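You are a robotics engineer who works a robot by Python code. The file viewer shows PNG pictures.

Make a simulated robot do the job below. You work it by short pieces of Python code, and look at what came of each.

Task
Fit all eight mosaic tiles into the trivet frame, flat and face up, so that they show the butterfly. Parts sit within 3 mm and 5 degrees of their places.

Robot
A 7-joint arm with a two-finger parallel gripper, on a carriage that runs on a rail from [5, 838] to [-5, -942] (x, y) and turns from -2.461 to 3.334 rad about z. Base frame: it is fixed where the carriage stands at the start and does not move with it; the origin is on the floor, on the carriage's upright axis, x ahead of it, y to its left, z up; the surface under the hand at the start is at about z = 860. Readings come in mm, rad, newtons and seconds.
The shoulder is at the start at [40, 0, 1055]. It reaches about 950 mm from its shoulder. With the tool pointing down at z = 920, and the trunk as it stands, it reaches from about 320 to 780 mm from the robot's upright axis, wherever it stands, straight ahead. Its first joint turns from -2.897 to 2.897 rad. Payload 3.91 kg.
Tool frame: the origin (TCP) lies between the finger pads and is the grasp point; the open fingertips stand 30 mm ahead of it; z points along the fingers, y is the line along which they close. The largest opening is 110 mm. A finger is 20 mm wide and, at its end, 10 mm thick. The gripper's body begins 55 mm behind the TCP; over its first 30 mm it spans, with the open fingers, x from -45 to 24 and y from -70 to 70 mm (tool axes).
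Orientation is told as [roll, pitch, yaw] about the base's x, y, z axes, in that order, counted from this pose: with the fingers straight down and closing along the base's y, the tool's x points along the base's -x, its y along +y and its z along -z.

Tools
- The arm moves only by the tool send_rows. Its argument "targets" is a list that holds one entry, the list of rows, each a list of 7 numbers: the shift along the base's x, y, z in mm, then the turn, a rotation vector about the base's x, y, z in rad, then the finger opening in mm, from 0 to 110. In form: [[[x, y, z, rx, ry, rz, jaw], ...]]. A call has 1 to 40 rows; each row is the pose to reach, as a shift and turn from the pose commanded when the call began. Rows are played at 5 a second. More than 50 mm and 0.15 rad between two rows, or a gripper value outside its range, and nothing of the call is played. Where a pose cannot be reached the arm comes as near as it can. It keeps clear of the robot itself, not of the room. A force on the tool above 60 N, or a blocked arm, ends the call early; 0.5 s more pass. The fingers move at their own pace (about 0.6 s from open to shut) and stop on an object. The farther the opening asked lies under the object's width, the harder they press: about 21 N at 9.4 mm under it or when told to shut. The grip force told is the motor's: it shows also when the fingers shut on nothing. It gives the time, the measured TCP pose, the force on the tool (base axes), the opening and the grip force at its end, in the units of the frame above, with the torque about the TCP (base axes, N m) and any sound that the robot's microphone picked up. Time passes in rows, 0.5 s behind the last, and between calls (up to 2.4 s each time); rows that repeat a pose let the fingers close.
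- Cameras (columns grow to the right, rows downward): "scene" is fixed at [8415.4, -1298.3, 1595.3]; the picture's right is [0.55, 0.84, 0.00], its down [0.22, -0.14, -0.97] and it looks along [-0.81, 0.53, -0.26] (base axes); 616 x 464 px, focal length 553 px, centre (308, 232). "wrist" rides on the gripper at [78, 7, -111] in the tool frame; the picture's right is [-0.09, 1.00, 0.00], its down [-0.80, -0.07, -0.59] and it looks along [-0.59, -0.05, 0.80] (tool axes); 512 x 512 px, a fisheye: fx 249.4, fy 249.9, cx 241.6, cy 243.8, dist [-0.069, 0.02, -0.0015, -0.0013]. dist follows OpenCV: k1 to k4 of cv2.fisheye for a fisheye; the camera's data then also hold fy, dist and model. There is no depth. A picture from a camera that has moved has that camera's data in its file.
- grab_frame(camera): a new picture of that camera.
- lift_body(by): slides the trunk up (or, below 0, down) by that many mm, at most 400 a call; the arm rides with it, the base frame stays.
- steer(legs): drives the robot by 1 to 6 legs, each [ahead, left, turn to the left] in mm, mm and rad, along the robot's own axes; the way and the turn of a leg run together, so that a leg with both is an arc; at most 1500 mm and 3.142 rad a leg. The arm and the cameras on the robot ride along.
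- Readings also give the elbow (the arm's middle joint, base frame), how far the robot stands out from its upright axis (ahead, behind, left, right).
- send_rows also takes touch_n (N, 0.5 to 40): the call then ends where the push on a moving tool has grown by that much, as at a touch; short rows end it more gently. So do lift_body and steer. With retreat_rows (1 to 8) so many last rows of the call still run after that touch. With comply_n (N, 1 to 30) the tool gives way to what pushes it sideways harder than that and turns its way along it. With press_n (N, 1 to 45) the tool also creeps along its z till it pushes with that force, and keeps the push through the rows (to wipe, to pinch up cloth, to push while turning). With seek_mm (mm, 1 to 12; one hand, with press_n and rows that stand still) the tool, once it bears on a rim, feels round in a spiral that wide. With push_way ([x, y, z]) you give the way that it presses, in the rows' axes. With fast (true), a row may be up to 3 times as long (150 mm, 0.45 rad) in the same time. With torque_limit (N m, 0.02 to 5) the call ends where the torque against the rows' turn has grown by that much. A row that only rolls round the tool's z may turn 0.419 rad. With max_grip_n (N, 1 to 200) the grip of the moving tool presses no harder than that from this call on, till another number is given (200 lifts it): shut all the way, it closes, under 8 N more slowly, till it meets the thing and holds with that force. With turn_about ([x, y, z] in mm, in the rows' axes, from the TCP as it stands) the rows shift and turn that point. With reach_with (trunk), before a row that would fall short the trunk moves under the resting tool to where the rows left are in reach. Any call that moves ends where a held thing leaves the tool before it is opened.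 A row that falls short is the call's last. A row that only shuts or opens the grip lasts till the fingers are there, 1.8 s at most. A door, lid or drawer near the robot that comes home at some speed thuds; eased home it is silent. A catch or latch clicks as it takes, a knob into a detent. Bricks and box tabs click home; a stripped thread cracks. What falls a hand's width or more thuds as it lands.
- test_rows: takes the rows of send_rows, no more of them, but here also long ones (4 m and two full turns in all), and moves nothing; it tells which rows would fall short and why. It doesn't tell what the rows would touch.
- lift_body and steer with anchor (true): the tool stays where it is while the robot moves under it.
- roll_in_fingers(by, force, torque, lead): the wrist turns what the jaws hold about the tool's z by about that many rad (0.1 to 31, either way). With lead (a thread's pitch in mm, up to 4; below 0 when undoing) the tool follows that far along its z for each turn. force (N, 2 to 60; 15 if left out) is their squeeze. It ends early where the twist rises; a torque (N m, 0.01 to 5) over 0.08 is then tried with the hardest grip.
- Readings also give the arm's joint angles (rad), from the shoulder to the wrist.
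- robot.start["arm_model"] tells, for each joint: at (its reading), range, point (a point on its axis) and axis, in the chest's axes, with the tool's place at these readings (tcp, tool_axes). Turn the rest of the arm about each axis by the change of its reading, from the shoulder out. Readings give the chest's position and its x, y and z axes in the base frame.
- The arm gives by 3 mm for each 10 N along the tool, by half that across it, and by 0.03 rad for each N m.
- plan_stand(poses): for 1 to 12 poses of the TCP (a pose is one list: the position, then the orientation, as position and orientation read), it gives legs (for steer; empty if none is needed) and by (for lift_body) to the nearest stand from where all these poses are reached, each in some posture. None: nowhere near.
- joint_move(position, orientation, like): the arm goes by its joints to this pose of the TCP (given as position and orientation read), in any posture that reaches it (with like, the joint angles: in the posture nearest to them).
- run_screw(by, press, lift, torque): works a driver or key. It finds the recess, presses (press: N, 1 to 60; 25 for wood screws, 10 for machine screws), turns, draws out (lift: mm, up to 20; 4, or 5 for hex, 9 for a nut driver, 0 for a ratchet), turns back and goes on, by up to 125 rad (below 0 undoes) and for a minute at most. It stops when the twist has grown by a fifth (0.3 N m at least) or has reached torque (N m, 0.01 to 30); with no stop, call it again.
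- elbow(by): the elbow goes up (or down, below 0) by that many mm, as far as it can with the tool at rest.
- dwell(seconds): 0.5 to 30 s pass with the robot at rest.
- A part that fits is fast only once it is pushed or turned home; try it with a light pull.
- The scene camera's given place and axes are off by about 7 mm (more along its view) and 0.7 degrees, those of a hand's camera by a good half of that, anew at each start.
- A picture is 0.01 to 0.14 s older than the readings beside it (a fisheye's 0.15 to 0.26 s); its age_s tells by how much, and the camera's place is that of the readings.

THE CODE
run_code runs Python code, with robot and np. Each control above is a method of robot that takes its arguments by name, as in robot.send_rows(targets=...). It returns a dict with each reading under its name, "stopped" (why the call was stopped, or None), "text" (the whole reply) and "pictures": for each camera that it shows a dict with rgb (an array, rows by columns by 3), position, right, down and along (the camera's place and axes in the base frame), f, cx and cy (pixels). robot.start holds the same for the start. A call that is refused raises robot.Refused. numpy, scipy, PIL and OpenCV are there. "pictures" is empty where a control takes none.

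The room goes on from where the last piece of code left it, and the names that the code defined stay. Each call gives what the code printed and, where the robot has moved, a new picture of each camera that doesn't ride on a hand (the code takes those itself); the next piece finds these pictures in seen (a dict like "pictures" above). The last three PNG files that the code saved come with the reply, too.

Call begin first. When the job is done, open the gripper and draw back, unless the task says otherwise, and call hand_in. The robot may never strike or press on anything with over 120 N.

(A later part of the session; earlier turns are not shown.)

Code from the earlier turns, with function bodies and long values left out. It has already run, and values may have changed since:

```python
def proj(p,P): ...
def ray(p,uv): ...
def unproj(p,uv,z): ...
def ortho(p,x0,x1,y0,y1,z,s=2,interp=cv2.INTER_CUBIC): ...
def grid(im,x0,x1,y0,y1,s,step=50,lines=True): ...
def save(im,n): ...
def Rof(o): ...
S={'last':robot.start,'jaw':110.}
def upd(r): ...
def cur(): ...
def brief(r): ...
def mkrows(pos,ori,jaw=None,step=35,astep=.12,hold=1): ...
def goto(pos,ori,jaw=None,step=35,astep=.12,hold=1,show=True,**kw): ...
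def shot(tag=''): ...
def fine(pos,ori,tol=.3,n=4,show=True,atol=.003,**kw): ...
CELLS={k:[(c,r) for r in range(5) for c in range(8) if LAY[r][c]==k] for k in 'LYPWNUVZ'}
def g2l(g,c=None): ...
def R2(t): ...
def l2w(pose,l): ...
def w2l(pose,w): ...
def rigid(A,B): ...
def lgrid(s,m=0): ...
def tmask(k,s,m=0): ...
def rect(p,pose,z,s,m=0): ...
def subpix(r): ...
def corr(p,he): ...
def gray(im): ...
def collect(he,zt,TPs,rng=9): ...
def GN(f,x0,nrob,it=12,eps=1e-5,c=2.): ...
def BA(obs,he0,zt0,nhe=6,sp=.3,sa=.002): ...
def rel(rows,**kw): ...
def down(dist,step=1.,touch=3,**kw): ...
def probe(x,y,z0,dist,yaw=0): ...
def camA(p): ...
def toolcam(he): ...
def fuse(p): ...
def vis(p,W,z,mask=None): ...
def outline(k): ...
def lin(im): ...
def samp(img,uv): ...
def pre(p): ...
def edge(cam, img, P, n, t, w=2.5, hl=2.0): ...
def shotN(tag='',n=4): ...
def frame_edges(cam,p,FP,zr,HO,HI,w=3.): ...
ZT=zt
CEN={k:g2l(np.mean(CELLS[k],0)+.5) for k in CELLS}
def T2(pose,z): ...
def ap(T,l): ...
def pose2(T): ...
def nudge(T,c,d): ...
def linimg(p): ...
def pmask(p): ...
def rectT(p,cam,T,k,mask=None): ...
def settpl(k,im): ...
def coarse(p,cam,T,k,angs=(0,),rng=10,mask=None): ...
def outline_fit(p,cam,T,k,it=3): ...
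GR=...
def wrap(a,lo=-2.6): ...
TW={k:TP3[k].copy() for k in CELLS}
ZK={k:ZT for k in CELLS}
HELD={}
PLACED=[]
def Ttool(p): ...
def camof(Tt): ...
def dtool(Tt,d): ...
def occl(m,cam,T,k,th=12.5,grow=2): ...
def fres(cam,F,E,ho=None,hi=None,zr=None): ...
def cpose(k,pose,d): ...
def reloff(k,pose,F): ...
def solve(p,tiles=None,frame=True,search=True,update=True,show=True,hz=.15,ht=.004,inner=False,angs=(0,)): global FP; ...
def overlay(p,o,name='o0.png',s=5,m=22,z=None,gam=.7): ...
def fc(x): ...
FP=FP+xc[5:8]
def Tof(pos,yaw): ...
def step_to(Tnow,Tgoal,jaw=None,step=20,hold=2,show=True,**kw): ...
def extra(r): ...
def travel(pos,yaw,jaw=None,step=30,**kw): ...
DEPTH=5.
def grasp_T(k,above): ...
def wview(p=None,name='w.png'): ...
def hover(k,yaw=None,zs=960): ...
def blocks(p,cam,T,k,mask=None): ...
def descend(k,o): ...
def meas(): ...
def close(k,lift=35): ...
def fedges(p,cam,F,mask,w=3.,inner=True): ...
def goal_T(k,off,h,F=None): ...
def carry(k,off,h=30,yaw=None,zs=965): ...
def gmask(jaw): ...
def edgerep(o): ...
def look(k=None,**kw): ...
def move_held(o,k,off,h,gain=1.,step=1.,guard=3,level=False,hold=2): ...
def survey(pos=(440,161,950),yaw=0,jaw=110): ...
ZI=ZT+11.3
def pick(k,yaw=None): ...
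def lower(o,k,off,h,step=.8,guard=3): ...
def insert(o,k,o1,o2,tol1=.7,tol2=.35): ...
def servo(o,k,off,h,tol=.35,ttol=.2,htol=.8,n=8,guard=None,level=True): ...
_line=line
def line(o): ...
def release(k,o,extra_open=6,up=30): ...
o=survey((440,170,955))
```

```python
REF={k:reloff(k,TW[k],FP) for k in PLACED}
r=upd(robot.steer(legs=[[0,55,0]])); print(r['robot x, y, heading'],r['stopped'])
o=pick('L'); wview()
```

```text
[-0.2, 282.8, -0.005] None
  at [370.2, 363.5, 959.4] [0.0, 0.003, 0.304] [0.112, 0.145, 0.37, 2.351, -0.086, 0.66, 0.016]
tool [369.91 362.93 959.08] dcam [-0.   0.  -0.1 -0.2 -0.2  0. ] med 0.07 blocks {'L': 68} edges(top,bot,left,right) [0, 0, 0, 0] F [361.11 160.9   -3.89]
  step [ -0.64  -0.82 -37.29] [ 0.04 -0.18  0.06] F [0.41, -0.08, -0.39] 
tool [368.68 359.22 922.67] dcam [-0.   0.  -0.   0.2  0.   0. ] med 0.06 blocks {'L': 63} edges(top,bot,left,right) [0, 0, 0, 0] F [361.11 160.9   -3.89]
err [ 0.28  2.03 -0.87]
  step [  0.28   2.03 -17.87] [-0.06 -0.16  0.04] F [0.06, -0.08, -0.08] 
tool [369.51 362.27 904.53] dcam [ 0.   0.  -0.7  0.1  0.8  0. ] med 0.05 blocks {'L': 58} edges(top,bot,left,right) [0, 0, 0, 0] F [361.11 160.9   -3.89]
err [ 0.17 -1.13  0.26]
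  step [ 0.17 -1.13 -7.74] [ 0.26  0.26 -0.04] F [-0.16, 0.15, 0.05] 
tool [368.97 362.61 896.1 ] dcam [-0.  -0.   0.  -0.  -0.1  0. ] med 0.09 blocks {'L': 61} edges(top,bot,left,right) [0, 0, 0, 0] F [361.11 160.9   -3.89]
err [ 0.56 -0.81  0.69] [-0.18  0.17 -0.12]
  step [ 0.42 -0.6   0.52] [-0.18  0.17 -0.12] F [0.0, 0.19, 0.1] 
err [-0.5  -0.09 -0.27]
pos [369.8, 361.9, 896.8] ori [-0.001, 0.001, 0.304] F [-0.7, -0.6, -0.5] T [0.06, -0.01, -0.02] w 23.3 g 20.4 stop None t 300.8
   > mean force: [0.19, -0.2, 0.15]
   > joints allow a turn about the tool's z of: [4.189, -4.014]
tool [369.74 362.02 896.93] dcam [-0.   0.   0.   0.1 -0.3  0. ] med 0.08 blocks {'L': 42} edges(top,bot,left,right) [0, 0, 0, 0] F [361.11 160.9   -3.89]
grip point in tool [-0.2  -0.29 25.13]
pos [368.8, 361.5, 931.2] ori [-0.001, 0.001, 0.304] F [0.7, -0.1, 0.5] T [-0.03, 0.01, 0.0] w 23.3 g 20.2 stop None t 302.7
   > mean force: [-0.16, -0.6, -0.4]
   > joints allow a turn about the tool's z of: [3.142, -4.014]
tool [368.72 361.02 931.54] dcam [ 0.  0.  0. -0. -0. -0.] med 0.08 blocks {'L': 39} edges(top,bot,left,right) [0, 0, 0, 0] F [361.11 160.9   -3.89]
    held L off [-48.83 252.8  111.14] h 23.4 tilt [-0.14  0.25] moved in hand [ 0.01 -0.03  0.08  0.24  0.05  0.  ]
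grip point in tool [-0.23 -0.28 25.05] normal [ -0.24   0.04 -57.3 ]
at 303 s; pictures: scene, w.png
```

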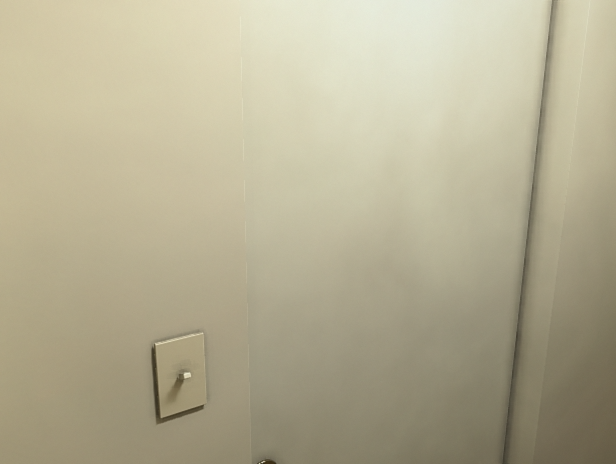

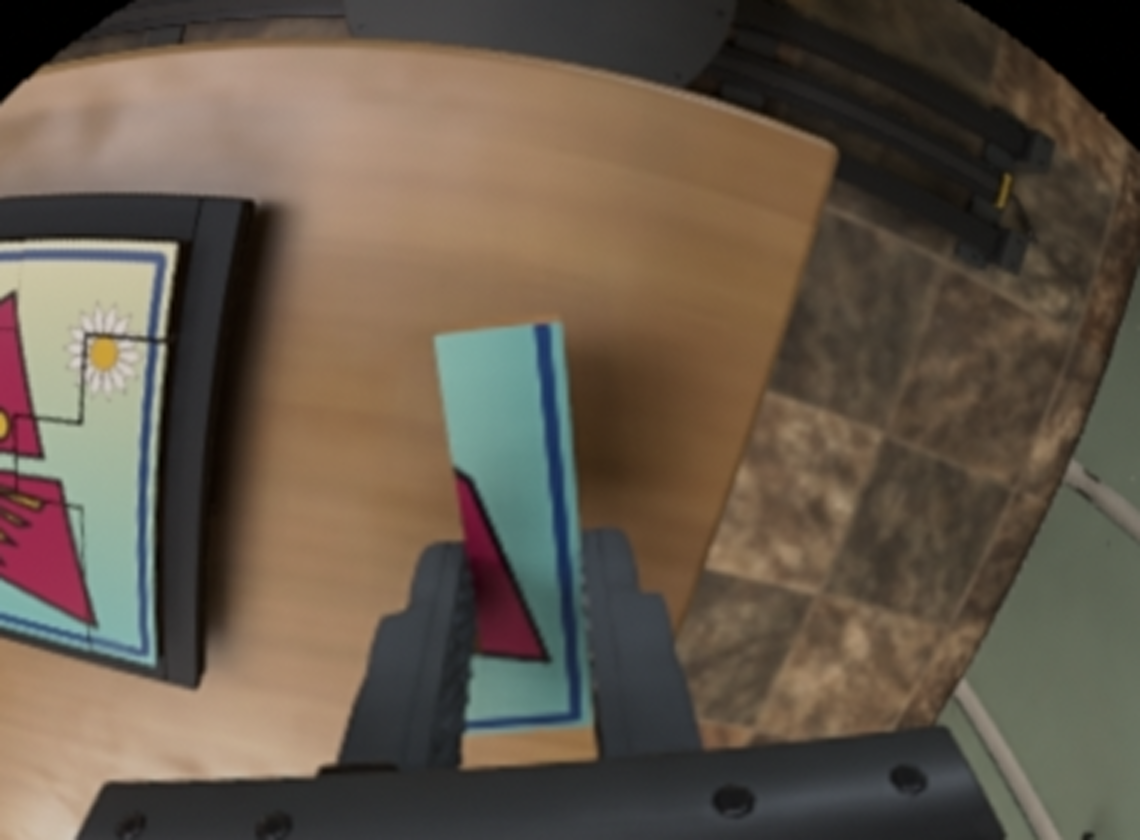

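```python
o=carry('L',(-3,-2),22); edgerep(o); overlay(S['p'],o)
o=insert(o,'L',(-3,-2),(-3,0.),tol2=(1,.3))
```

```text
at [401.9, 97.9, 964.1] [0.001, -0.003, -1.642] [0.346, 0.267, -0.143, 2.142, 0.054, 0.733, 1.114]
tool [402.75  97.87 964.11] dcam [-0.  -0.1 -0.1  1.8 -0.4  0.1] med 0.31 blocks {'Y': 37, 'P': 40, 'W': 42, 'Z': 40, 'L': 28} edges(top,bot,left,right) [25, 42, 0, 13] F [361.   162.75  -3.94]
    Y in frame (up,left,deg) [ 0.29 -0.32  0.04]
    P in frame (up,left,deg) [ 0.61 -0.34 -0.11]
    W in frame (up,left,deg) [-0.16 -1.03  0.46]
    Z in frame (up,left,deg) [ 0.03 -0.34  0.08]
    held L off [-4.13 -4.41 -0.21] h 56.08 tilt [0.13 0.16] moved in hand [-0.01  0.17  0.12 -0.06 -0.04  0.01]
  step [  1.35   2.41 -34.09] [-0.15  0.14  0.21] F [0.12, -0.11, -0.77] 
tool [405.24 101.14 930.49] dcam [-0.   0.   0.3  0.9 -0.6 -0. ] med 0.32 blocks {'Y': 26, 'P': 37, 'W': 36, 'Z': 41, 'L': 28} edges(top,bot,left,right) [22, 41, 0, 14] F [361.63 161.97  -3.94]
    Y in frame (up,left,deg) [ 0.36 -0.23  0.02]
    P in frame (up,left,deg) [ 0.65 -0.27 -0.12]
    W in frame (up,left,deg) [-0.13 -0.96  0.43]
    Z in frame (up,left,deg) [ 0.01 -0.26  0.03]
    held L off [-2.57 -0.2  -0.13] h 22.51 tilt [0.1  0.09] moved in hand [-0.    0.07  0.05 -0.05 -0.01 -0.02]
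{(0, 0, 1): (22, 0.11), (0, 0, -1): (27, 0.1), (0, 1, -1): (7, -0.1), (1, 0, -1): (14, 0.0), (1, 1, -1): (7, 0.07)}
    L off [-2.33 -2.55 -0.11] h 14.65 tilt [0.13 0.02] F [362.2 161.1  -4. ] force [-0.16, 0.07, -1.38] inhand [-0.03 -0.3  24.86] 
          {'Y': [0.35, -0.16, -0.01], 'P': [0.64, -0.16, -0.09], 'W': [-0.14, -0.85, 0.4], 'Z': [0.01, -0.19, 0.1]}
    L off [-2.56 -2.   -0.1 ] h 9.75 tilt [0.16 0.02] F [361.5 161.   -4. ] force [-0.26, 0.21, -0.82] inhand [-0.03 -0.3  24.85] 
          {'Y': [0.3, -0.03, 0.0], 'P': [0.62, -0.02, -0.04], 'W': [-0.2, -0.77, 0.45], 'Z': [-0.04, -0.11, 0.05]}
    L off [-1.92 -1.29 -0.1 ] h 7.14 tilt [0.11 0.03] F [361.7 162.3  -4. ] force [-0.05, -0.07, -1.07] inhand [-0.03 -0.3  24.85] 
          {'Y': [0.33, -0.14, -0.02], 'P': [0.63, -0.12, -0.04], 'W': [-0.19, -0.87, 0.47], 'Z': [-0.01, -0.21, 0.07]}
    L off [-3.7  -0.42 -0.13] h 7.66 tilt [0.1  0.05] F [360.9 161.8  -3.9] force [-0.19, -0.24, -0.48] inhand [-0.02 -0.3  24.84] 
          {'Y': [0.34, -0.21, -0.03], 'P': [0.62, -0.24, -0.11], 'W': [-0.17, -0.93, 0.41], 'Z': [-0.03, -0.26, -0.01]}
    L off [-3.16  0.56 -0.11] h 7.46 tilt [0.1  0.11] F [361.8 162.3  -4. ] force [-0.08, 0.1, -0.74] inhand [ 0.03 -0.3  24.85] 
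          {'Y': [0.34, -0.13, -0.03], 'P': [0.63, -0.16, -0.08], 'W': [-0.17, -0.86, 0.43], 'Z': [-0.02, -0.18, 0.03]}
    L off [-3.14  0.55 -0.12] h 7.48 tilt [0.1  0.14] F [361.8 162.3  -3.9] force [0.31, -0.16, -1.18] inhand [ 0.01 -0.3  24.85] 
          {'Y': [0.36, -0.13, -0.03], 'P': [0.65, -0.15, -0.08], 'W': [-0.15, -0.85, 0.43], 'Z': [-0.01, -0.18, 0.03]}
    L off [-3.66 -0.42 -0.12] h 7.18 tilt [0.08 0.14] F [362.2 162.1  -4. ] force [-0.06, -0.16, -0.91] inhand [-0.02 -0.3  24.84] 
          {'Y': [0.32, -0.2, -0.03], 'P': [0.61, -0.22, -0.09], 'W': [-0.2, -0.93, 0.45], 'Z': [-0.04, -0.27, 0.02]}
    L off [-3.61 -0.35 -0.1 ] h 7.26 tilt [0.08 0.08] F [362.2 162.1  -4. ] force [0.06, 0.06, -0.58] inhand [-0.02 -0.3  24.83] 
          {'Y': [0.31, -0.14, -0.01], 'P': [0.62, -0.14, -0.08], 'W': [-0.19, -0.87, 0.45], 'Z': [-0.03, -0.2, 0.03]}
    L off [-2.24  0.02 -0.12] h 7.05 tilt [0.09 0.13] F [361.7 161.6  -4. ] force [0.15, 0.02, -1.14] inhand [-0.   -0.3  24.84] 
          {'Y': [0.33, -0.15, -0.02], 'P': [0.64, -0.13, -0.05], 'W': [-0.18, -0.88, 0.42], 'Z': [-0.03, -0.23, 0.05]}
    L off [-2.15 -0.53 -0.11] h 1.55 tilt [0.03 0.12] F [361.4 162.5  -4. ] force [0.08, 0.09, -0.83] inhand [ 0.02 -0.3  24.82] 
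          {'Y': [0.36, -0.16, -0.02], 'P': [0.65, -0.16, -0.05], 'W': [-0.17, -0.89, 0.47], 'Z': [-0.01, -0.21, 0.06]}
at 325 s; pictures: scene, o0.png
```

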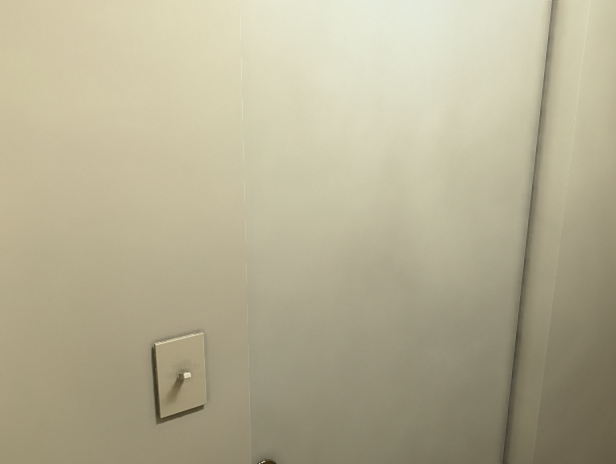

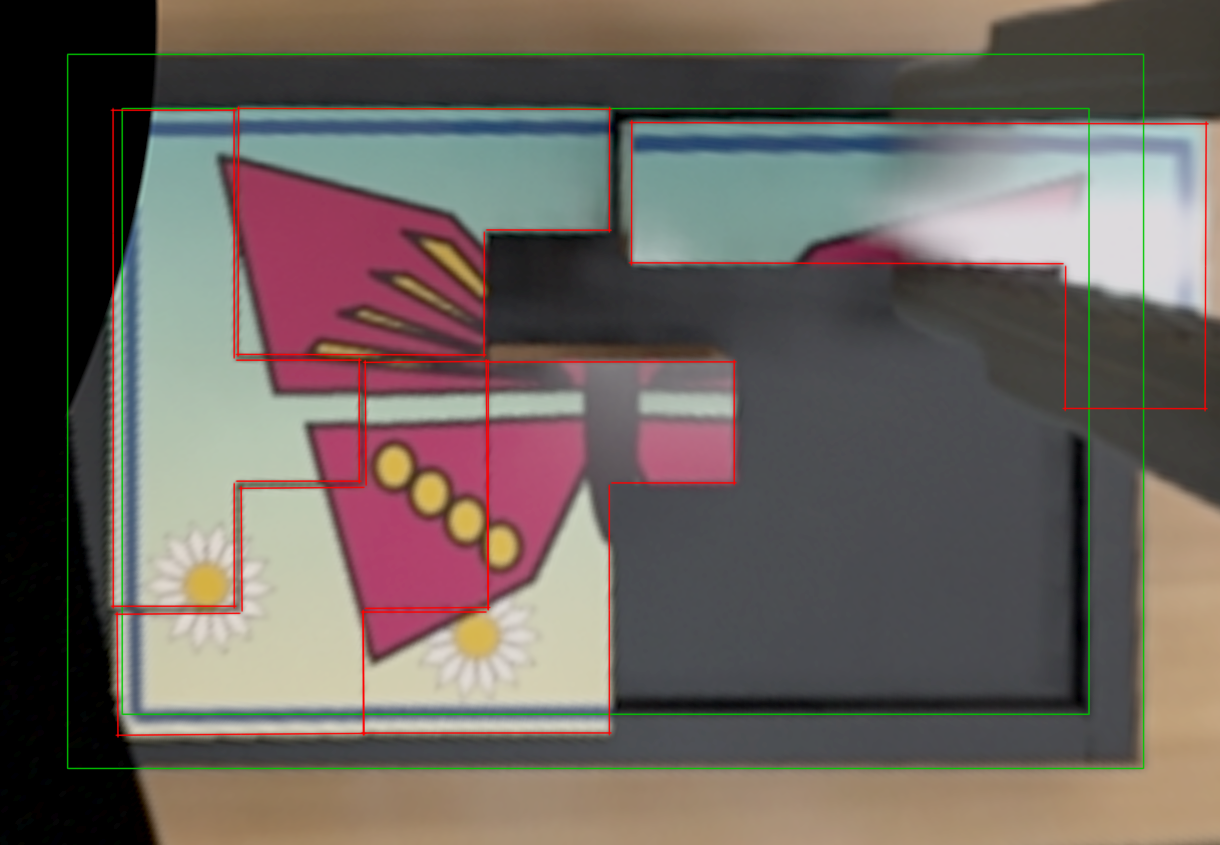

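```python
o=servo(o,'L',(0.45,-0.5),1.,tol=.35,ttol=.3,htol=1.,guard=3,level=False,n=8)
```

```text
L off [-0.16 -0.27 -0.09] h 1.38 tilt [0.04 0.07] F [361.1 161.5  -4. ] force [0.3, 0.04, -0.56] inhand [ 0.04 -0.3  24.8 ] 
          {'Y': [0.39, -0.03, -0.05], 'P': [0.65, -0.02, -0.05], 'W': [-0.16, -0.78, 0.48], 'Z': [0.02, -0.11, 0.1]}
    L off [-0.14 -0.34 -0.09] h 2.18 tilt [0.05 0.08] F [360.9 162.7  -3.9] force [0.37, -0.39, -0.61] inhand [ 0.05 -0.3  24.78] 
          {'Y': [0.34, -0.09, -0.01], 'P': [0.63, -0.09, -0.06], 'W': [-0.18, -0.83, 0.45], 'Z': [-0.01, -0.16, 0.1]}
    L off [ 0.05  0.16 -0.11] h 1.27 tilt [0.04 0.08] F [362.  163.   -3.9] force [-0.03, 0.11, -0.47] inhand [ 0.06 -0.3  24.76] 
          {'Y': [0.37, 0.02, -0.03], 'P': [0.66, 0.03, -0.04], 'W': [-0.15, -0.71, 0.43], 'Z': [0.01, -0.05, 0.1]}
    L off [ 0.78 -0.28  0.01] h 1.1 tilt [-0.03  0.07] F [360.8 162.   -3.9] force [-0.87, 0.15, -0.47] inhand [ 0.07 -0.31 24.75] 
          {'Y': [0.38, 0.02, -0.03], 'P': [0.66, 0.02, -0.03], 'W': [-0.15, -0.73, 0.47], 'Z': [0.04, -0.06, 0.11]}
at 331 s; pictures: scene
```

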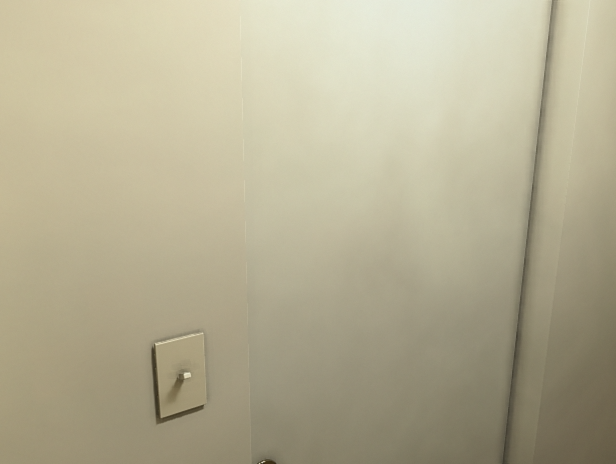

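```python
o=release('L',o)
o=survey((440,150,955)); REF={k:reloff(k,TW[k],FP) for k in PLACED}
o=hover('N'); wview()
```

```text
before [ 0.78 -0.28  0.01]
w 30.4 F [-0.6, -0.4, 0.3]
after opening [ 0.7  -0.52  0.09]
tool [409.7  100.74 938.3 ] dcam [-0.1  0.  -0.5  2.  -1.  -0. ] med 0.34 blocks {'L': 21, 'Y': 33, 'P': 38, 'W': 36, 'Z': 41} edges(top,bot,left,right) [19, 41, 0, 19] F [362.4  161.22  -3.86]
    L in frame (up,left,deg) [ 0.7  -0.54  0.12]
    Y in frame (up,left,deg) [ 0.27 -0.16  0.1 ]
    P in frame (up,left,deg) [ 0.6  -0.19 -0.1 ]
    W in frame (up,left,deg) [-0.18 -0.9   0.4 ]
    Z in frame (up,left,deg) [-0.01 -0.25  0.06]
  at [439.9, 151.3, 953.8] [-0.002, 0.003, 0.003] [0.51, 0.321, 0.22, 2.101, -0.108, 0.731, -0.225]
tool [439.52 151.22 953.99] dcam [ 0.  -0.  -0.4  0.1 -1.6  0. ] med 0.24 blocks {'L': 37, 'Y': 38, 'P': 42, 'W': 42, 'Z': 40} edges(top,bot,left,right) [31, 42, 20, 30] F [360.88 161.7   -3.92]
    L in frame (up,left,deg) [ 0.55 -0.61 -0.02]
    Y in frame (up,left,deg) [ 0.27  0.15 -0.08]
    P in frame (up,left,deg) [ 0.55  0.07 -0.07]
    W in frame (up,left,deg) [-0.19 -0.52  0.34]
    Z in frame (up,left,deg) [-0.01  0.07 -0.05]
{(0, 0, 1): (31, 0.02), (0, 0, -1): (28, 0.0), (0, 1, 1): (20, 0.02), (0, 1, -1): (20, -0.04), (1, 0, -1): (14, 0.02), (1, 1, -1): (10, 0.16)}
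  at [308.1, -67.0, 959.9] [0.002, 0.002, 0.003] [1.025, 0.351, 0.12, 2.028, -0.059, 0.768, -0.874]
tool [308.08 -67.71 959.07] dcam [ 0.   0.  -0.5  0.1  0.5  0. ] med 0.23 blocks {'N': 59} edges(top,bot,left,right) [0, 0, 0, 0] F [360.88 161.7   -3.92]
  step [  0.55  -0.93 -37.27] [-0.15 -0.1   0.3 ] F [0.39, 0.21, -0.22] 
tool [307.52 -71.05 922.25] dcam [ 0.   0.  -0.5 -0.   0.6 -0. ] med 0.18 blocks {'N': 60} edges(top,bot,left,right) [0, 0, 0, 0] F [360.88 161.7   -3.92]
err [ 1.26  0.62 -0.46]
at 341 s; pictures: scene, o0.png, w.png
```

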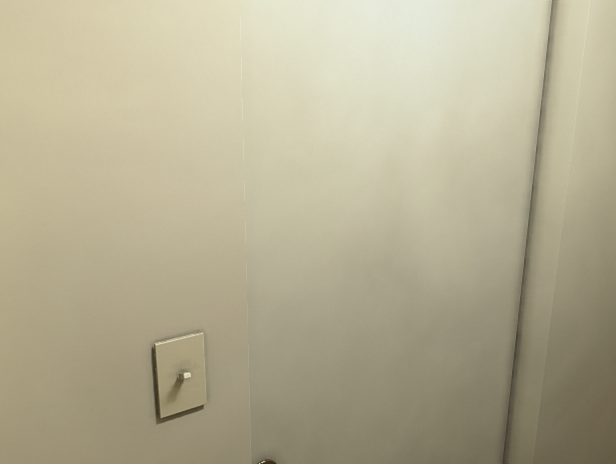

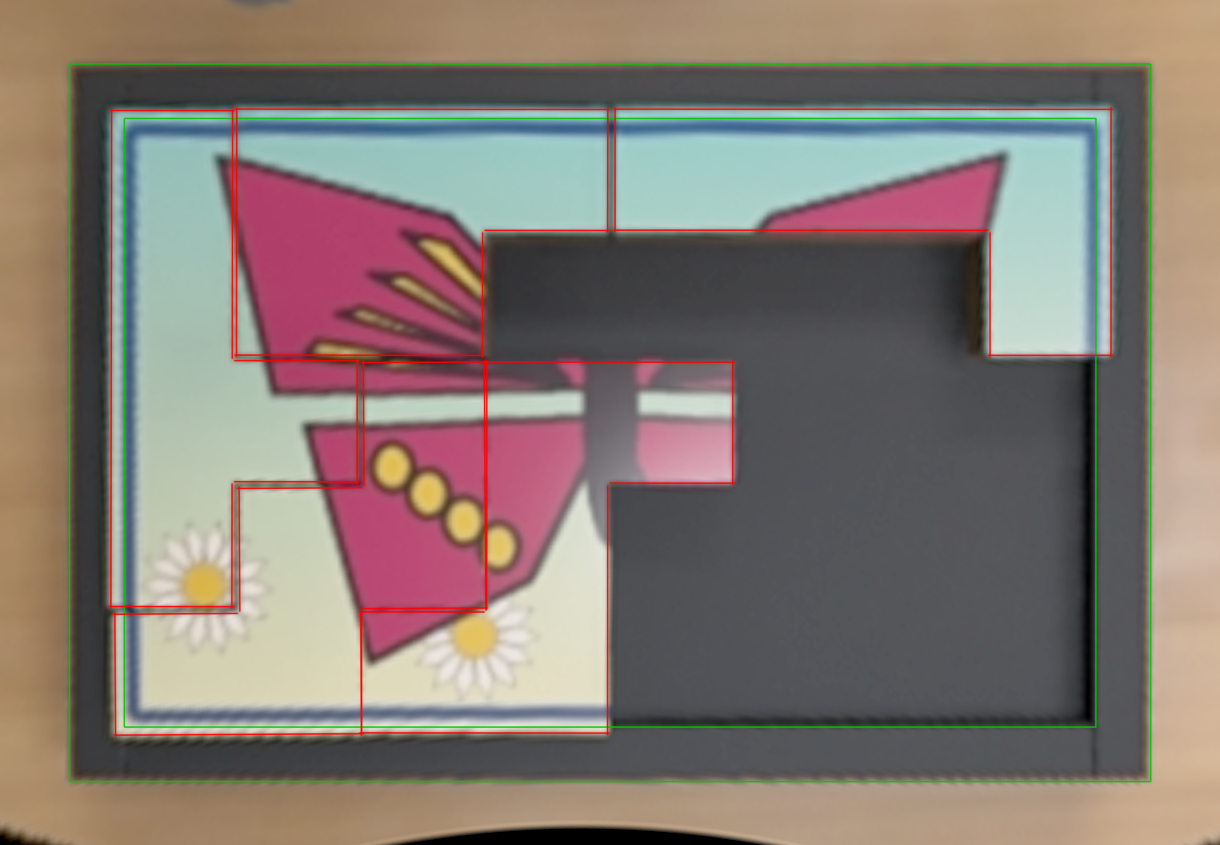

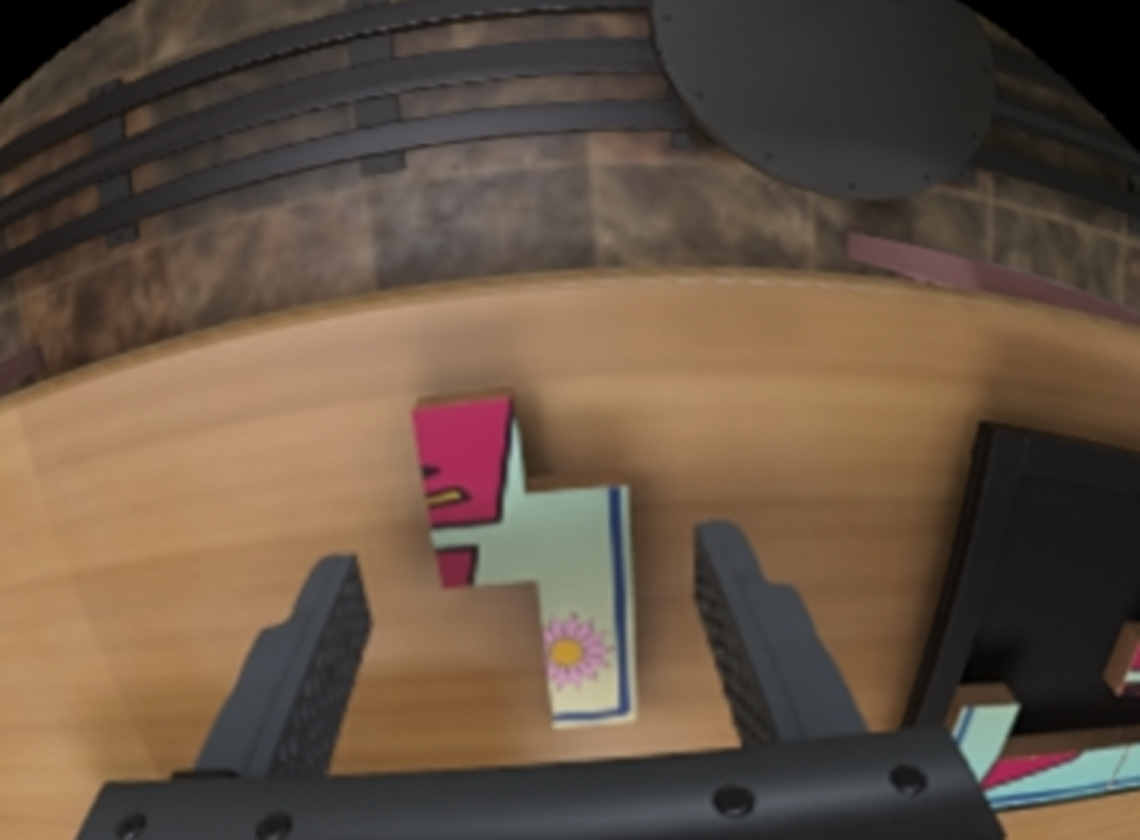

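```python
p=S['p']; T,n,r=outline_fit(p,o['cam'],T2(TW['N'],ZT),'N'); print(n,r,T[2,3]-ZT,pose2(T)-TW['N'])
settpl('N',rectT(p,o['cam'],T,'N')[0])
o=solve(p,tiles=['N'],frame=False)
def pick2(k,o):
    o=descend(k,o)
    for i in range(3):
        e=grasp_T(k,-DEPTH)[:3,3]-o['Tt'][:3,3]
        if np.abs(e[:2]).max()<.8 and abs(e[2])<.6: break
        G=grasp_T(k,-DEPTH); G[:3,3]-=.25*e; step_to(o['Tt'],G); o=look(tiles=[k],frame=False,show=False)
    print('err',np.round(grasp_T(k,-DEPTH)[:3,3]-o['Tt'][:3,3],2))
    return close(k)
o=pick2('N',o)
o=carry('N',(-2,3),22); edgerep(o); overlay(S['p'],o)
```

```text
49 0.05018384127914968 0.32788757492460263 [-0.16325154 -0.00302129 -0.00058936]
tool [307.48 -71.06 921.97] dcam [ 0.   0.  -0.7 -0.1  0.9  0. ] med 0.02 blocks {'N': 58} edges(top,bot,left,right) [0, 0, 0, 0] F [360.88 161.7   -3.92]
  step [  1.15   0.61 -17.17] [-0.09 -0.14  0.17] F [1.27, 0.04, -0.3] 
tool [306.68 -70.56 904.53] dcam [ 0.  -0.  -0.8 -0.   0.8  0. ] med 0.19 blocks {'N': 46} edges(top,bot,left,right) [0, 0, 0, 0] F [360.88 161.7   -3.92]
err [0.95 1.63 0.27]
  step [ 0.95  1.63 -7.73] [ 0.12  0.29 -0.2 ] F [0.18, 0.2, -0.11] 
tool [308.41 -69.26 897.49] dcam [ 0.   0.  -0.8  0.1  0.4 -0. ] med 0.18 blocks {'N': 44} edges(top,bot,left,right) [0, 0, 0, 0] F [360.88 161.7   -3.92]
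err [-0.15 -0.33 -0.69] [-0.18 -0.12 -0.19]
  step [-0.11 -0.25 -0.52] [-0.18 -0.12 -0.19] F [-0.1, 0.16, -0.23] 
  step [ 0.   -0.42 -0.52] [0.12 0.24 0.34] F [-0.12, -0.13, 0.03] 
  step [-1.1   0.34  0.51] [-0.09 -0.16 -0.22] F [-0.13, -0.2, -0.07] 
err [-0.37 -0.26 -0.39]
pos [308.1, -67.4, 898.2] ori [-0.001, -0.003, 0.01] F [-0.3, -0.2, 0.2] T [-0.01, 0.05, -0.01] w 48.9 g 21.1 stop None t 348.7
   > mean force: [0.08, -0.04, 0.11]
   > joints allow a turn about the tool's z of: [4.887, -2.967]
tool [308.06 -68.11 897.44] dcam [ 0.  -0.  -0.8  0.1  0.6 -0. ] med 0.17 blocks {'N': 40} edges(top,bot,left,right) [0, 0, 0, 0] F [360.88 161.7   -3.92]
grip point in tool [-0.05 -0.3  25.65]
pos [307.2, -71.4, 931.4] ori [-0.001, -0.005, 0.01] F [-0.5, 0.2, -1.1] T [-0.01, 0.03, 0.02] w 48.9 g 20.2 stop None t 350.6
   > mean force: [-0.12, 0.15, -0.61]
   > joints allow a turn about the tool's z of: [4.887, -2.967]
tool [307.17 -70.14 931.37] dcam [ 0. -0. -0. -0.  0.  0.] med 0.16 blocks {'N': 37} edges(top,bot,left,right) [0, 0, 0, 0] F [360.88 161.7   -3.92]
    held N off [ -17.92 -154.53 -175.69] h 22.92 tilt [0.09 0.15] moved in hand [ 0.16 -0.01  0.28  0.12 -0.18 -0.05]
grip point in tool [ 0.12 -0.28 25.33] normal [ -0.38   0.07 -57.3 ]
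  at [329.9, 9.7, 963.9] [-0.002, 0.004, 1.54] [1.175, 0.274, 0.469, 2.164, -0.187, 0.738, -2.124]
  at [355.5, 92.4, 965.4] [0.003, 0.001, 3.075] [1.639, 0.48, 1.285, 2.257, -0.639, 0.846, -3.009]
tool [356.11  91.95 965.92] dcam [-0.  -0.2  0.3  4.9 -2.5  0. ] med 0.25 blocks {'L': 33, 'Y': 36, 'P': 37, 'W': 38, 'Z': 34, 'N': 36} edges(top,bot,left,right) [29, 10, 0, 12] F [361.21 161.99  -3.33]
    L in frame (up,left,deg) [ 0.49 -0.59  0.01]
    Y in frame (up,left,deg) [ 0.2   0.21 -0.15]
    P in frame (up,left,deg) [ 0.52  0.05 -0.15]
    W in frame (up,left,deg) [-0.18 -0.29  0.22]
    Z in frame (up,left,deg) [-0.08  0.23 -0.07]
    held N off [-0.88  5.21 -0.68] h 57.37 tilt [0.37 0.19] moved in hand [-0.02 -0.02 -0.02  0.01  0.17 -0.  ]
  step [ -1.1   -1.95 -35.45] [-0.17  0.39  0.68] F [0.15, -0.14, -0.69] 
tool [353.92  89.31 930.42] dcam [-0.  -0.1  0.   2.8 -1.4  0.1] med 0.29 blocks {'L': 30, 'Y': 37, 'P': 37, 'W': 40, 'Z': 35, 'N': 35} edges(top,bot,left,right) [31, 15, 1, 10] F [361.35 161.99  -3.78]
    L in frame (up,left,deg) [ 0.3  -0.72 -0.05]
    Y in frame (up,left,deg) [ 0.2   0.27 -0.07]
    P in frame (up,left,deg) [ 0.44 -0.05 -0.19]
    W in frame (up,left,deg) [-0.19 -0.38  0.14]
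    Z in frame (up,left,deg) [-0.1   0.13 -0.12]
    held N off [-2.56  2.14  0.04] h 21.95 tilt [ 0.1  -0.15] moved in hand [0.01 0.   0.02 0.01 0.01 0.02]
{(0, 0, 1): (31, 0.05), (0, 0, -1): (10, 0.21), (0, 1, 1): (1, 0.27), (0, 1, -1): (10, 0.02), (1, 0, -1): (5, 0.21)}
at 360 s; pictures: scene, o0.png
```

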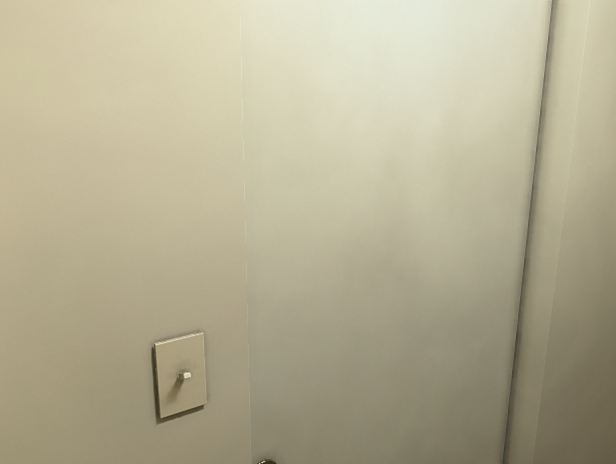

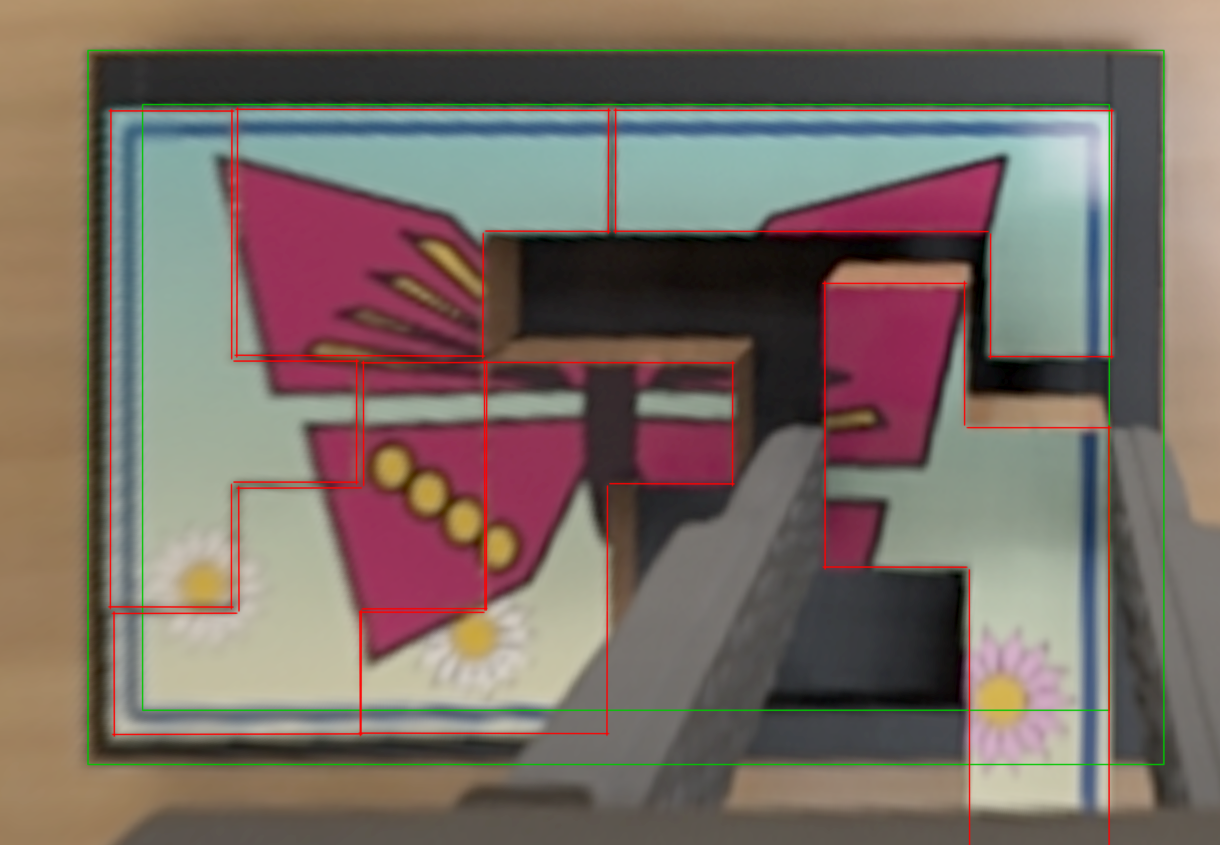

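```python
print(S['last']['text'])
for a in (.02,-.02): print(robot.test_rows(targets=[[[0,-3,-22,0,0,a,S['jaw']]]])['text'])
```

```text
t: 359.7
position: [353.2, 90.1, 930.0]
orientation: [0.007, -0.002, 3.079]
ft_force: [0.1, 1.0, -1.1]
mean force: [0.15, -0.14, -0.69]
wrist_torque: [-0.03, 0.0, -0.02]
gripper_width: 48.9
grip_force: 20.7
joint angles: [1.588, 0.606, 1.244, 2.285, -0.829, 0.833, -2.857]
elbow: [70.0, 55.4, 1358.8]
joints allow a turn about the tool's z of: [6.283, -0.349]
trunk travel left (down, up): [-499.0, 91.0]
robot x, y, heading: [-0.2, 283.1, -0.005]
stands out: [457.0, 209.0, 765.0, 1436.0]
chest position: [2.1, 284.6, 1053.8]
chest axes: [[1.0, -0.0023, 0.0], [0.0023, 1.0, 0.0], [0.0, 0.0, 1.0]]
every row is in reach
every row is in reach
at 360 s; pictures: scene
```

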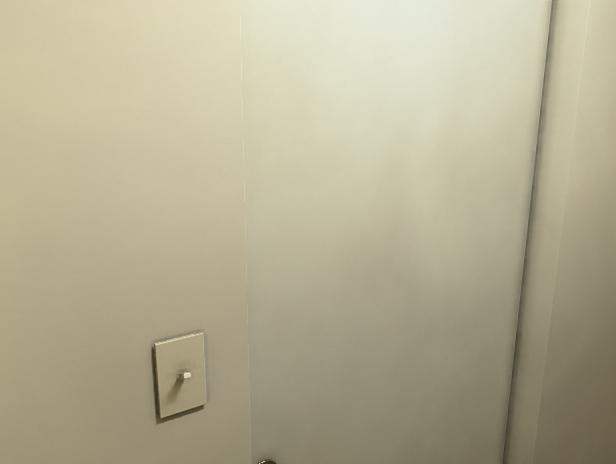

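```python
line=_line
o=insert(o,'N',(-2,2.5),(0.1,2.5),tol2=(.35,1))
```

```text
N off [-3.73  1.64 -0.72] h 16.08 tilt [ 0.08 -0.25] F [362.3 160.9  -3. ] force [0.61, -0.28, -0.56] inhand [ 0.1  -0.26 25.37] 
    N off [-2.09  3.04 -0.01] h 17.04 tilt [-0.16 -0.11] F [362.8 160.5  -2.9] force [0.05, -0.09, -0.82] inhand [ 0.11 -0.27 25.36] 
    N off [-3.77  2.88 -0.06] h 7.91 tilt [-0.19 -0.05] F [362.2 159.3  -2.8] force [-0.02, 0.1, -1.02] inhand [ 0.12 -0.26 25.35] 
   > stopped in row 6: the force on the tool changed by as much as was asked; the commanded pose now lies on the row's line, as far along as the tool got
    N off [-1.    2.32 -0.26] h 8.82 tilt [-0.56  0.01] F [362.7 160.9  -2.7] force [-0.54, 0.23, -0.93] inhand [ 0.12 -0.26 25.36] 
   > stopped in row 4: the force on the tool changed by as much as was asked; the commanded pose now lies on the row's line, as far along as the tool got
    N off [-1.52  3.3   0.  ] h 7.22 tilt [-0.74 -0.04] F [362.6 160.2  -3.2] force [-2.49, -0.13, -0.3] inhand [ 0.11 -0.25 25.37]
at 369 s; pictures: scene
```

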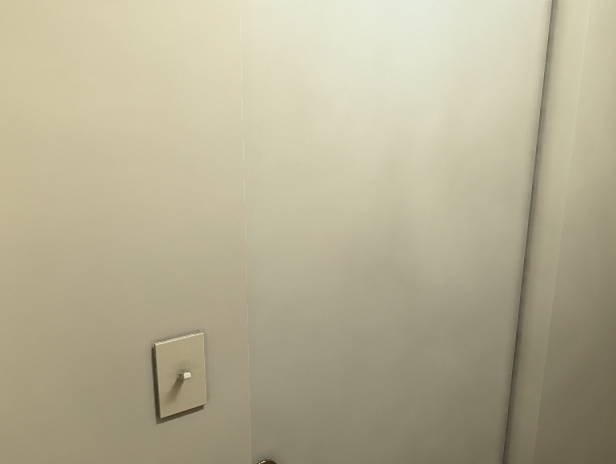

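```python
o=look(); edgerep(o); overlay(S['p'],o); wview(); print(S['last']['text'])
```

```text
tool [357.28  88.45 915.55] dcam [ 0.  -0.1  0.8  1.7  0.1  0.1] med 0.26 blocks {'L': 24, 'Y': 37, 'P': 37, 'W': 33, 'Z': 30, 'N': 37} edges(top,bot,left,right) [31, 0, 1, 9] F [362.98 160.37  -3.65]
    L in frame (up,left,deg) [-2.32 -0.62 -0.24]
    Y in frame (up,left,deg) [-2.18  0.7  -0.36]
    P in frame (up,left,deg) [-2.01  0.33 -0.36]
    W in frame (up,left,deg) [-2.7   0.26 -0.18]
    Z in frame (up,left,deg) [-2.8   0.64 -0.24]
    held N off [-1.38  2.93  0.45] h 7.22 tilt [-0.75 -0.04] moved in hand [ 0.    0.    0.    0.01 -0.    0.  ]
{(0, 0, 1): (31, -0.02), (0, 1, 1): (1, 0.33), (0, 1, -1): (9, 0.01)}
t: 369.2
position: [357.0, 88.5, 915.3]
orientation: [0.007, -0.016, 3.089]
ft_force: [-3.4, -0.4, -0.7]
mean force: [-2.49, -0.13, -0.3]
wrist_torque: [-0.01, 0.06, -0.1]
gripper_width: 48.9
grip_force: 20.7
joint angles: [1.527, 0.639, 1.187, 2.274, -0.869, 0.826, -2.831]
elbow: [84.5, 50.1, 1351.2]
joints allow a turn about the tool's z of: [6.283, -0.349]
trunk travel left (down, up): [-499.0, 91.0]
robot x, y, heading: [-0.2, 283.1, -0.005]
stands out: [463.0, 209.0, 765.0, 1436.0]
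chest position: [1.9, 284.6, 1053.8]
chest axes: [[1.0, -0.0024, 0.0002], [0.0024, 1.0, 0.0], [-0.0002, 0.0, 1.0]]
at 369 s; pictures: o0.png, w.png
```

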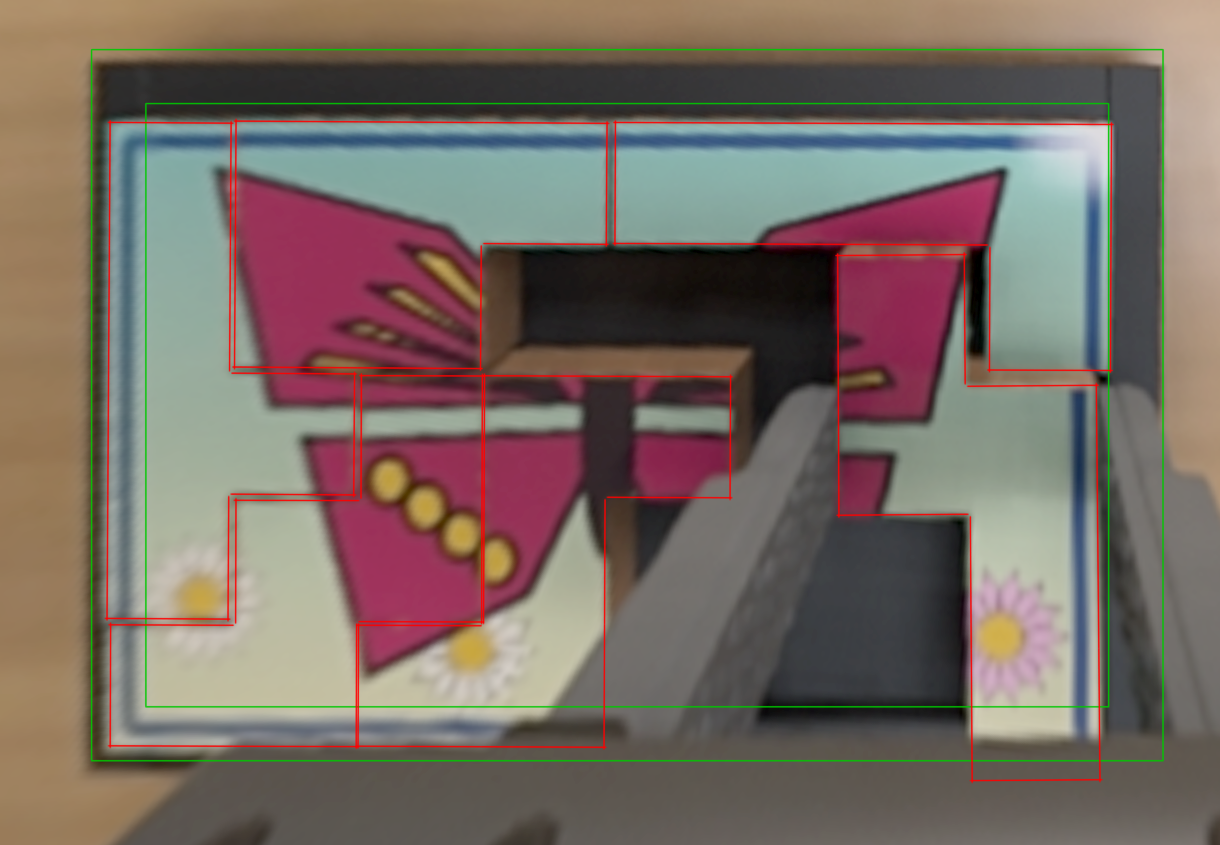

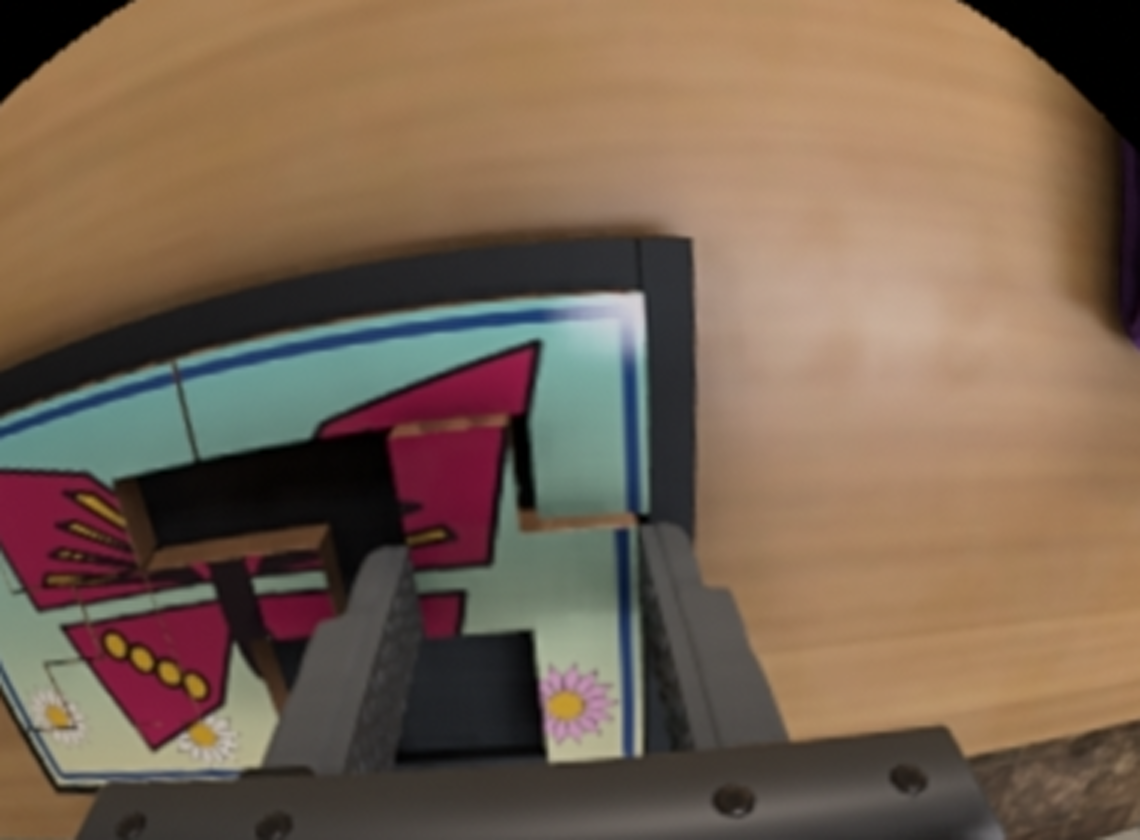

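```python
rel([[-1.2,0,0,0,0,0,S['jaw']]]*3)
import inspect
def solve(p,tiles=None,frame=True,search=True,update=True,show=True,hz=.15,ht=.004,inner=False,angs=(0,),ref=None):
    global FP
    Tt0=Ttool(p); Tt=Tt0; cam=camof(Tt); F=FP.copy(); hk=next(iter(HELD),None)
    if ref is None: ref=bool(hk) and frame
    if ref: frame=False
    Th0=HELD[hk] if hk else None; Th=Th0
    m0=pmask(p); m1=occl(m0,cam,Tt@Th,hk) if hk else m0
    ks=[]; PW={}
    for k in (CELLS if tiles is None else tiles):
        if k==hk: continue
        d=np.array([*l2w(TW[k],CEN[k]),ZK[k]])-cam['position']
        if tiles is None and (np.linalg.norm(d)>270 or -d[2]/np.linalg.norm(d)<.62): continue
        PW[k]=TW[k].copy()
        if search:
            s,T=coarse(p,cam,T2(TW[k],ZK[k]),k,angs=angs,rng=5 if k in PLACED else 10,mask=m1)
            if s<.55:
                if s>-1 and show: print('  weak match',k,round(s,2))
                continue
            PW[k]=pose2(T)
        ks.append(k)
    if hk and search:
        s,T=coarse(p,cam,Tt@Th,hk,rng=5,mask=m0); Th=np.linalg.inv(Tt)@T
        if s<.6: print('  held weak',round(s,2))
        Th0=Th
    kr=[k for k in ks if k in REF and k in PLACED] if ref else []
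    if kr: F[:2]+=R2(F[2])@np.median([(reloff(k,PW[k],F)-REF[k])[:2] for k in kr],0)
    P0={k:PW[k].copy() for k in ks}; F0=F.copy(); x=np.zeros(6+3+6+3*len(ks))
    sig=np.r_[[.45]*3,[.0015]*3,[2,2,.02],[3,3,hz,ht,ht,.05],[3,3,.05]*len(ks)]
    def unpack(x):
        Tt=dtool(Tt0,x[:6]); return Tt,camof(Tt),F0+x[6:9],(nudge(Th0,CEN[hk],x[9:15]) if hk else None),{k:cpose(k,P0[k],x[15+3*i:18+3*i]) for i,k in enumerate(ks)}
    for it in range(4):
        Tt,cam,F,Th,PW=unpack(x)
        B={k:blocks(p,cam,T2(PW[k],ZK[k]),k,m1) for k in ks}
        if hk: B[hk]=blocks(p,cam,Tt@Th,hk,m0)
        B={k:b for k,b in B.items() if b is not None}
        m2=m1
        for k in PLACED:
            if k!=hk: m2=occl(m2,cam,T2(PW.get(k,TW[k]),ZK[k]),k,th=6,grow=1)
        E=fedges(p,cam,F,m2,3.5 if it==0 else 2.4,inner and it>0) if frame else np.zeros((0,5))
        def f(x):
            Tt,cam,F,Th,PW=unpack(x); r=[]
            for k,(X,uv,L) in B.items():
                r.append(np.einsum('nij,nj->ni',L,proj(cam,ap(Tt@Th if k==hk else T2(PW[k],ZK[k]),X))-uv).ravel()/1.5)
            if len(E): r.append(fres(cam,F,E)/.25)
            for k in kr: r.append((reloff(k,PW[k],F)-REF[k])/[.1,.1,.0025])
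            return np.concatenate(r+[x/sig])
        n=len(f(x))-len(x); x,r,cov=GN(f,x,n,it=5 if it else 3,c=1.2)
    Tt,cam,F,Th,PW=unpack(x); sd=np.sqrt(np.diag(cov))
    ks=[k for k in ks if k in B and len(B[k][0])>=8]
    o=dict(Tt=Tt,cam=cam,F=F,Th=Th,PW={k:PW[k] for k in ks},B=B,E=E,x=x,sd=sd,med=np.median(np.abs(r[:n])) if n else 0)
    sides=[int(((E[:,1]==a)&(E[:,2]==s)).sum()) for a in(0,1) for s in(1,-1)]
    o['fok']=(sum(sides[:2])>4 and sum(sides[2:])>3) or len([k for k in kr if k in ks])>=2
    if hk:
        Tw=Tt@Th; o['Tw']=Tw; o['off']=reloff(hk,pose2(Tw),F); o['h']=ap(Tw,CEN[hk])[2]-ZI
    if update:
        if o['fok']:
            for k in PLACED:
                if k not in ks:
                    q=np.linalg.inv(T2(FP,0))@T2(TW[k],0); TW[k]=pose2(T2(F,0)@q)
            FP=F
        TW.update(o['PW'])
        if hk: HELD[hk]=Th
    if show:
        print('tool',np.round(Tt[:3,3],2),'dcam',np.round(x[:6]*[1,1,1,1e3,1e3,1e3],1),'med',round(o['med'],2),'blocks',{k:len(b[0]) for k,b in B.items()},'edges(top,bot,left,right)',sides,'F',np.round(F*[1,1,57.3],2))
        if o['fok']:
            for k in ks:
                if k in PLACED: print('   ',k,'in frame (up,left,deg)',np.round(reloff(k,PW[k],F)*[1,1,57.3],2))
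        if hk: print('    held',hk,'off',np.round(o['off']*[1,1,57.3],2),'h',round(o['h'],2),'tilt',np.round(Tw[2,:2]*57.3,2),'moved in hand',np.round(x[9:15]*[1,1,1,57.3,57.3,57.3],2))
    p['sol']=o
    return o
o=look(); overlay(S['p'],o); print(S['last']['mean force'],S['last']['joint angles'])
```

```text
tool [357.38  87.97 915.48] dcam [ 0.  -0.1  0.1  1.2  0.9  0. ] med 0.21 blocks {'L': 24, 'Y': 37, 'P': 37, 'W': 31, 'Z': 30, 'N': 40} edges(top,bot,left,right) [0, 0, 0, 0] F [360.46 160.46  -3.77]
    L in frame (up,left,deg) [ 0.64 -0.89 -0.03]
    Y in frame (up,left,deg) [ 0.27  0.23 -0.04]
    P in frame (up,left,deg) [ 0.58  0.02 -0.11]
    W in frame (up,left,deg) [-0.22 -0.44  0.33]
    Z in frame (up,left,deg) [-0.06  0.05 -0.04]
    held N off [1.56 2.47 0.78] h 7.09 tilt [-0.49 -0.02] moved in hand [ 0.    0.   -0.01  0.03  0.01 -0.01]
[-1.54, 0.22, -0.54] [1.532, 0.637, 1.189, 2.278, -0.871, 0.82, -2.834]
at 370 s; pictures: scene, o0.png
```

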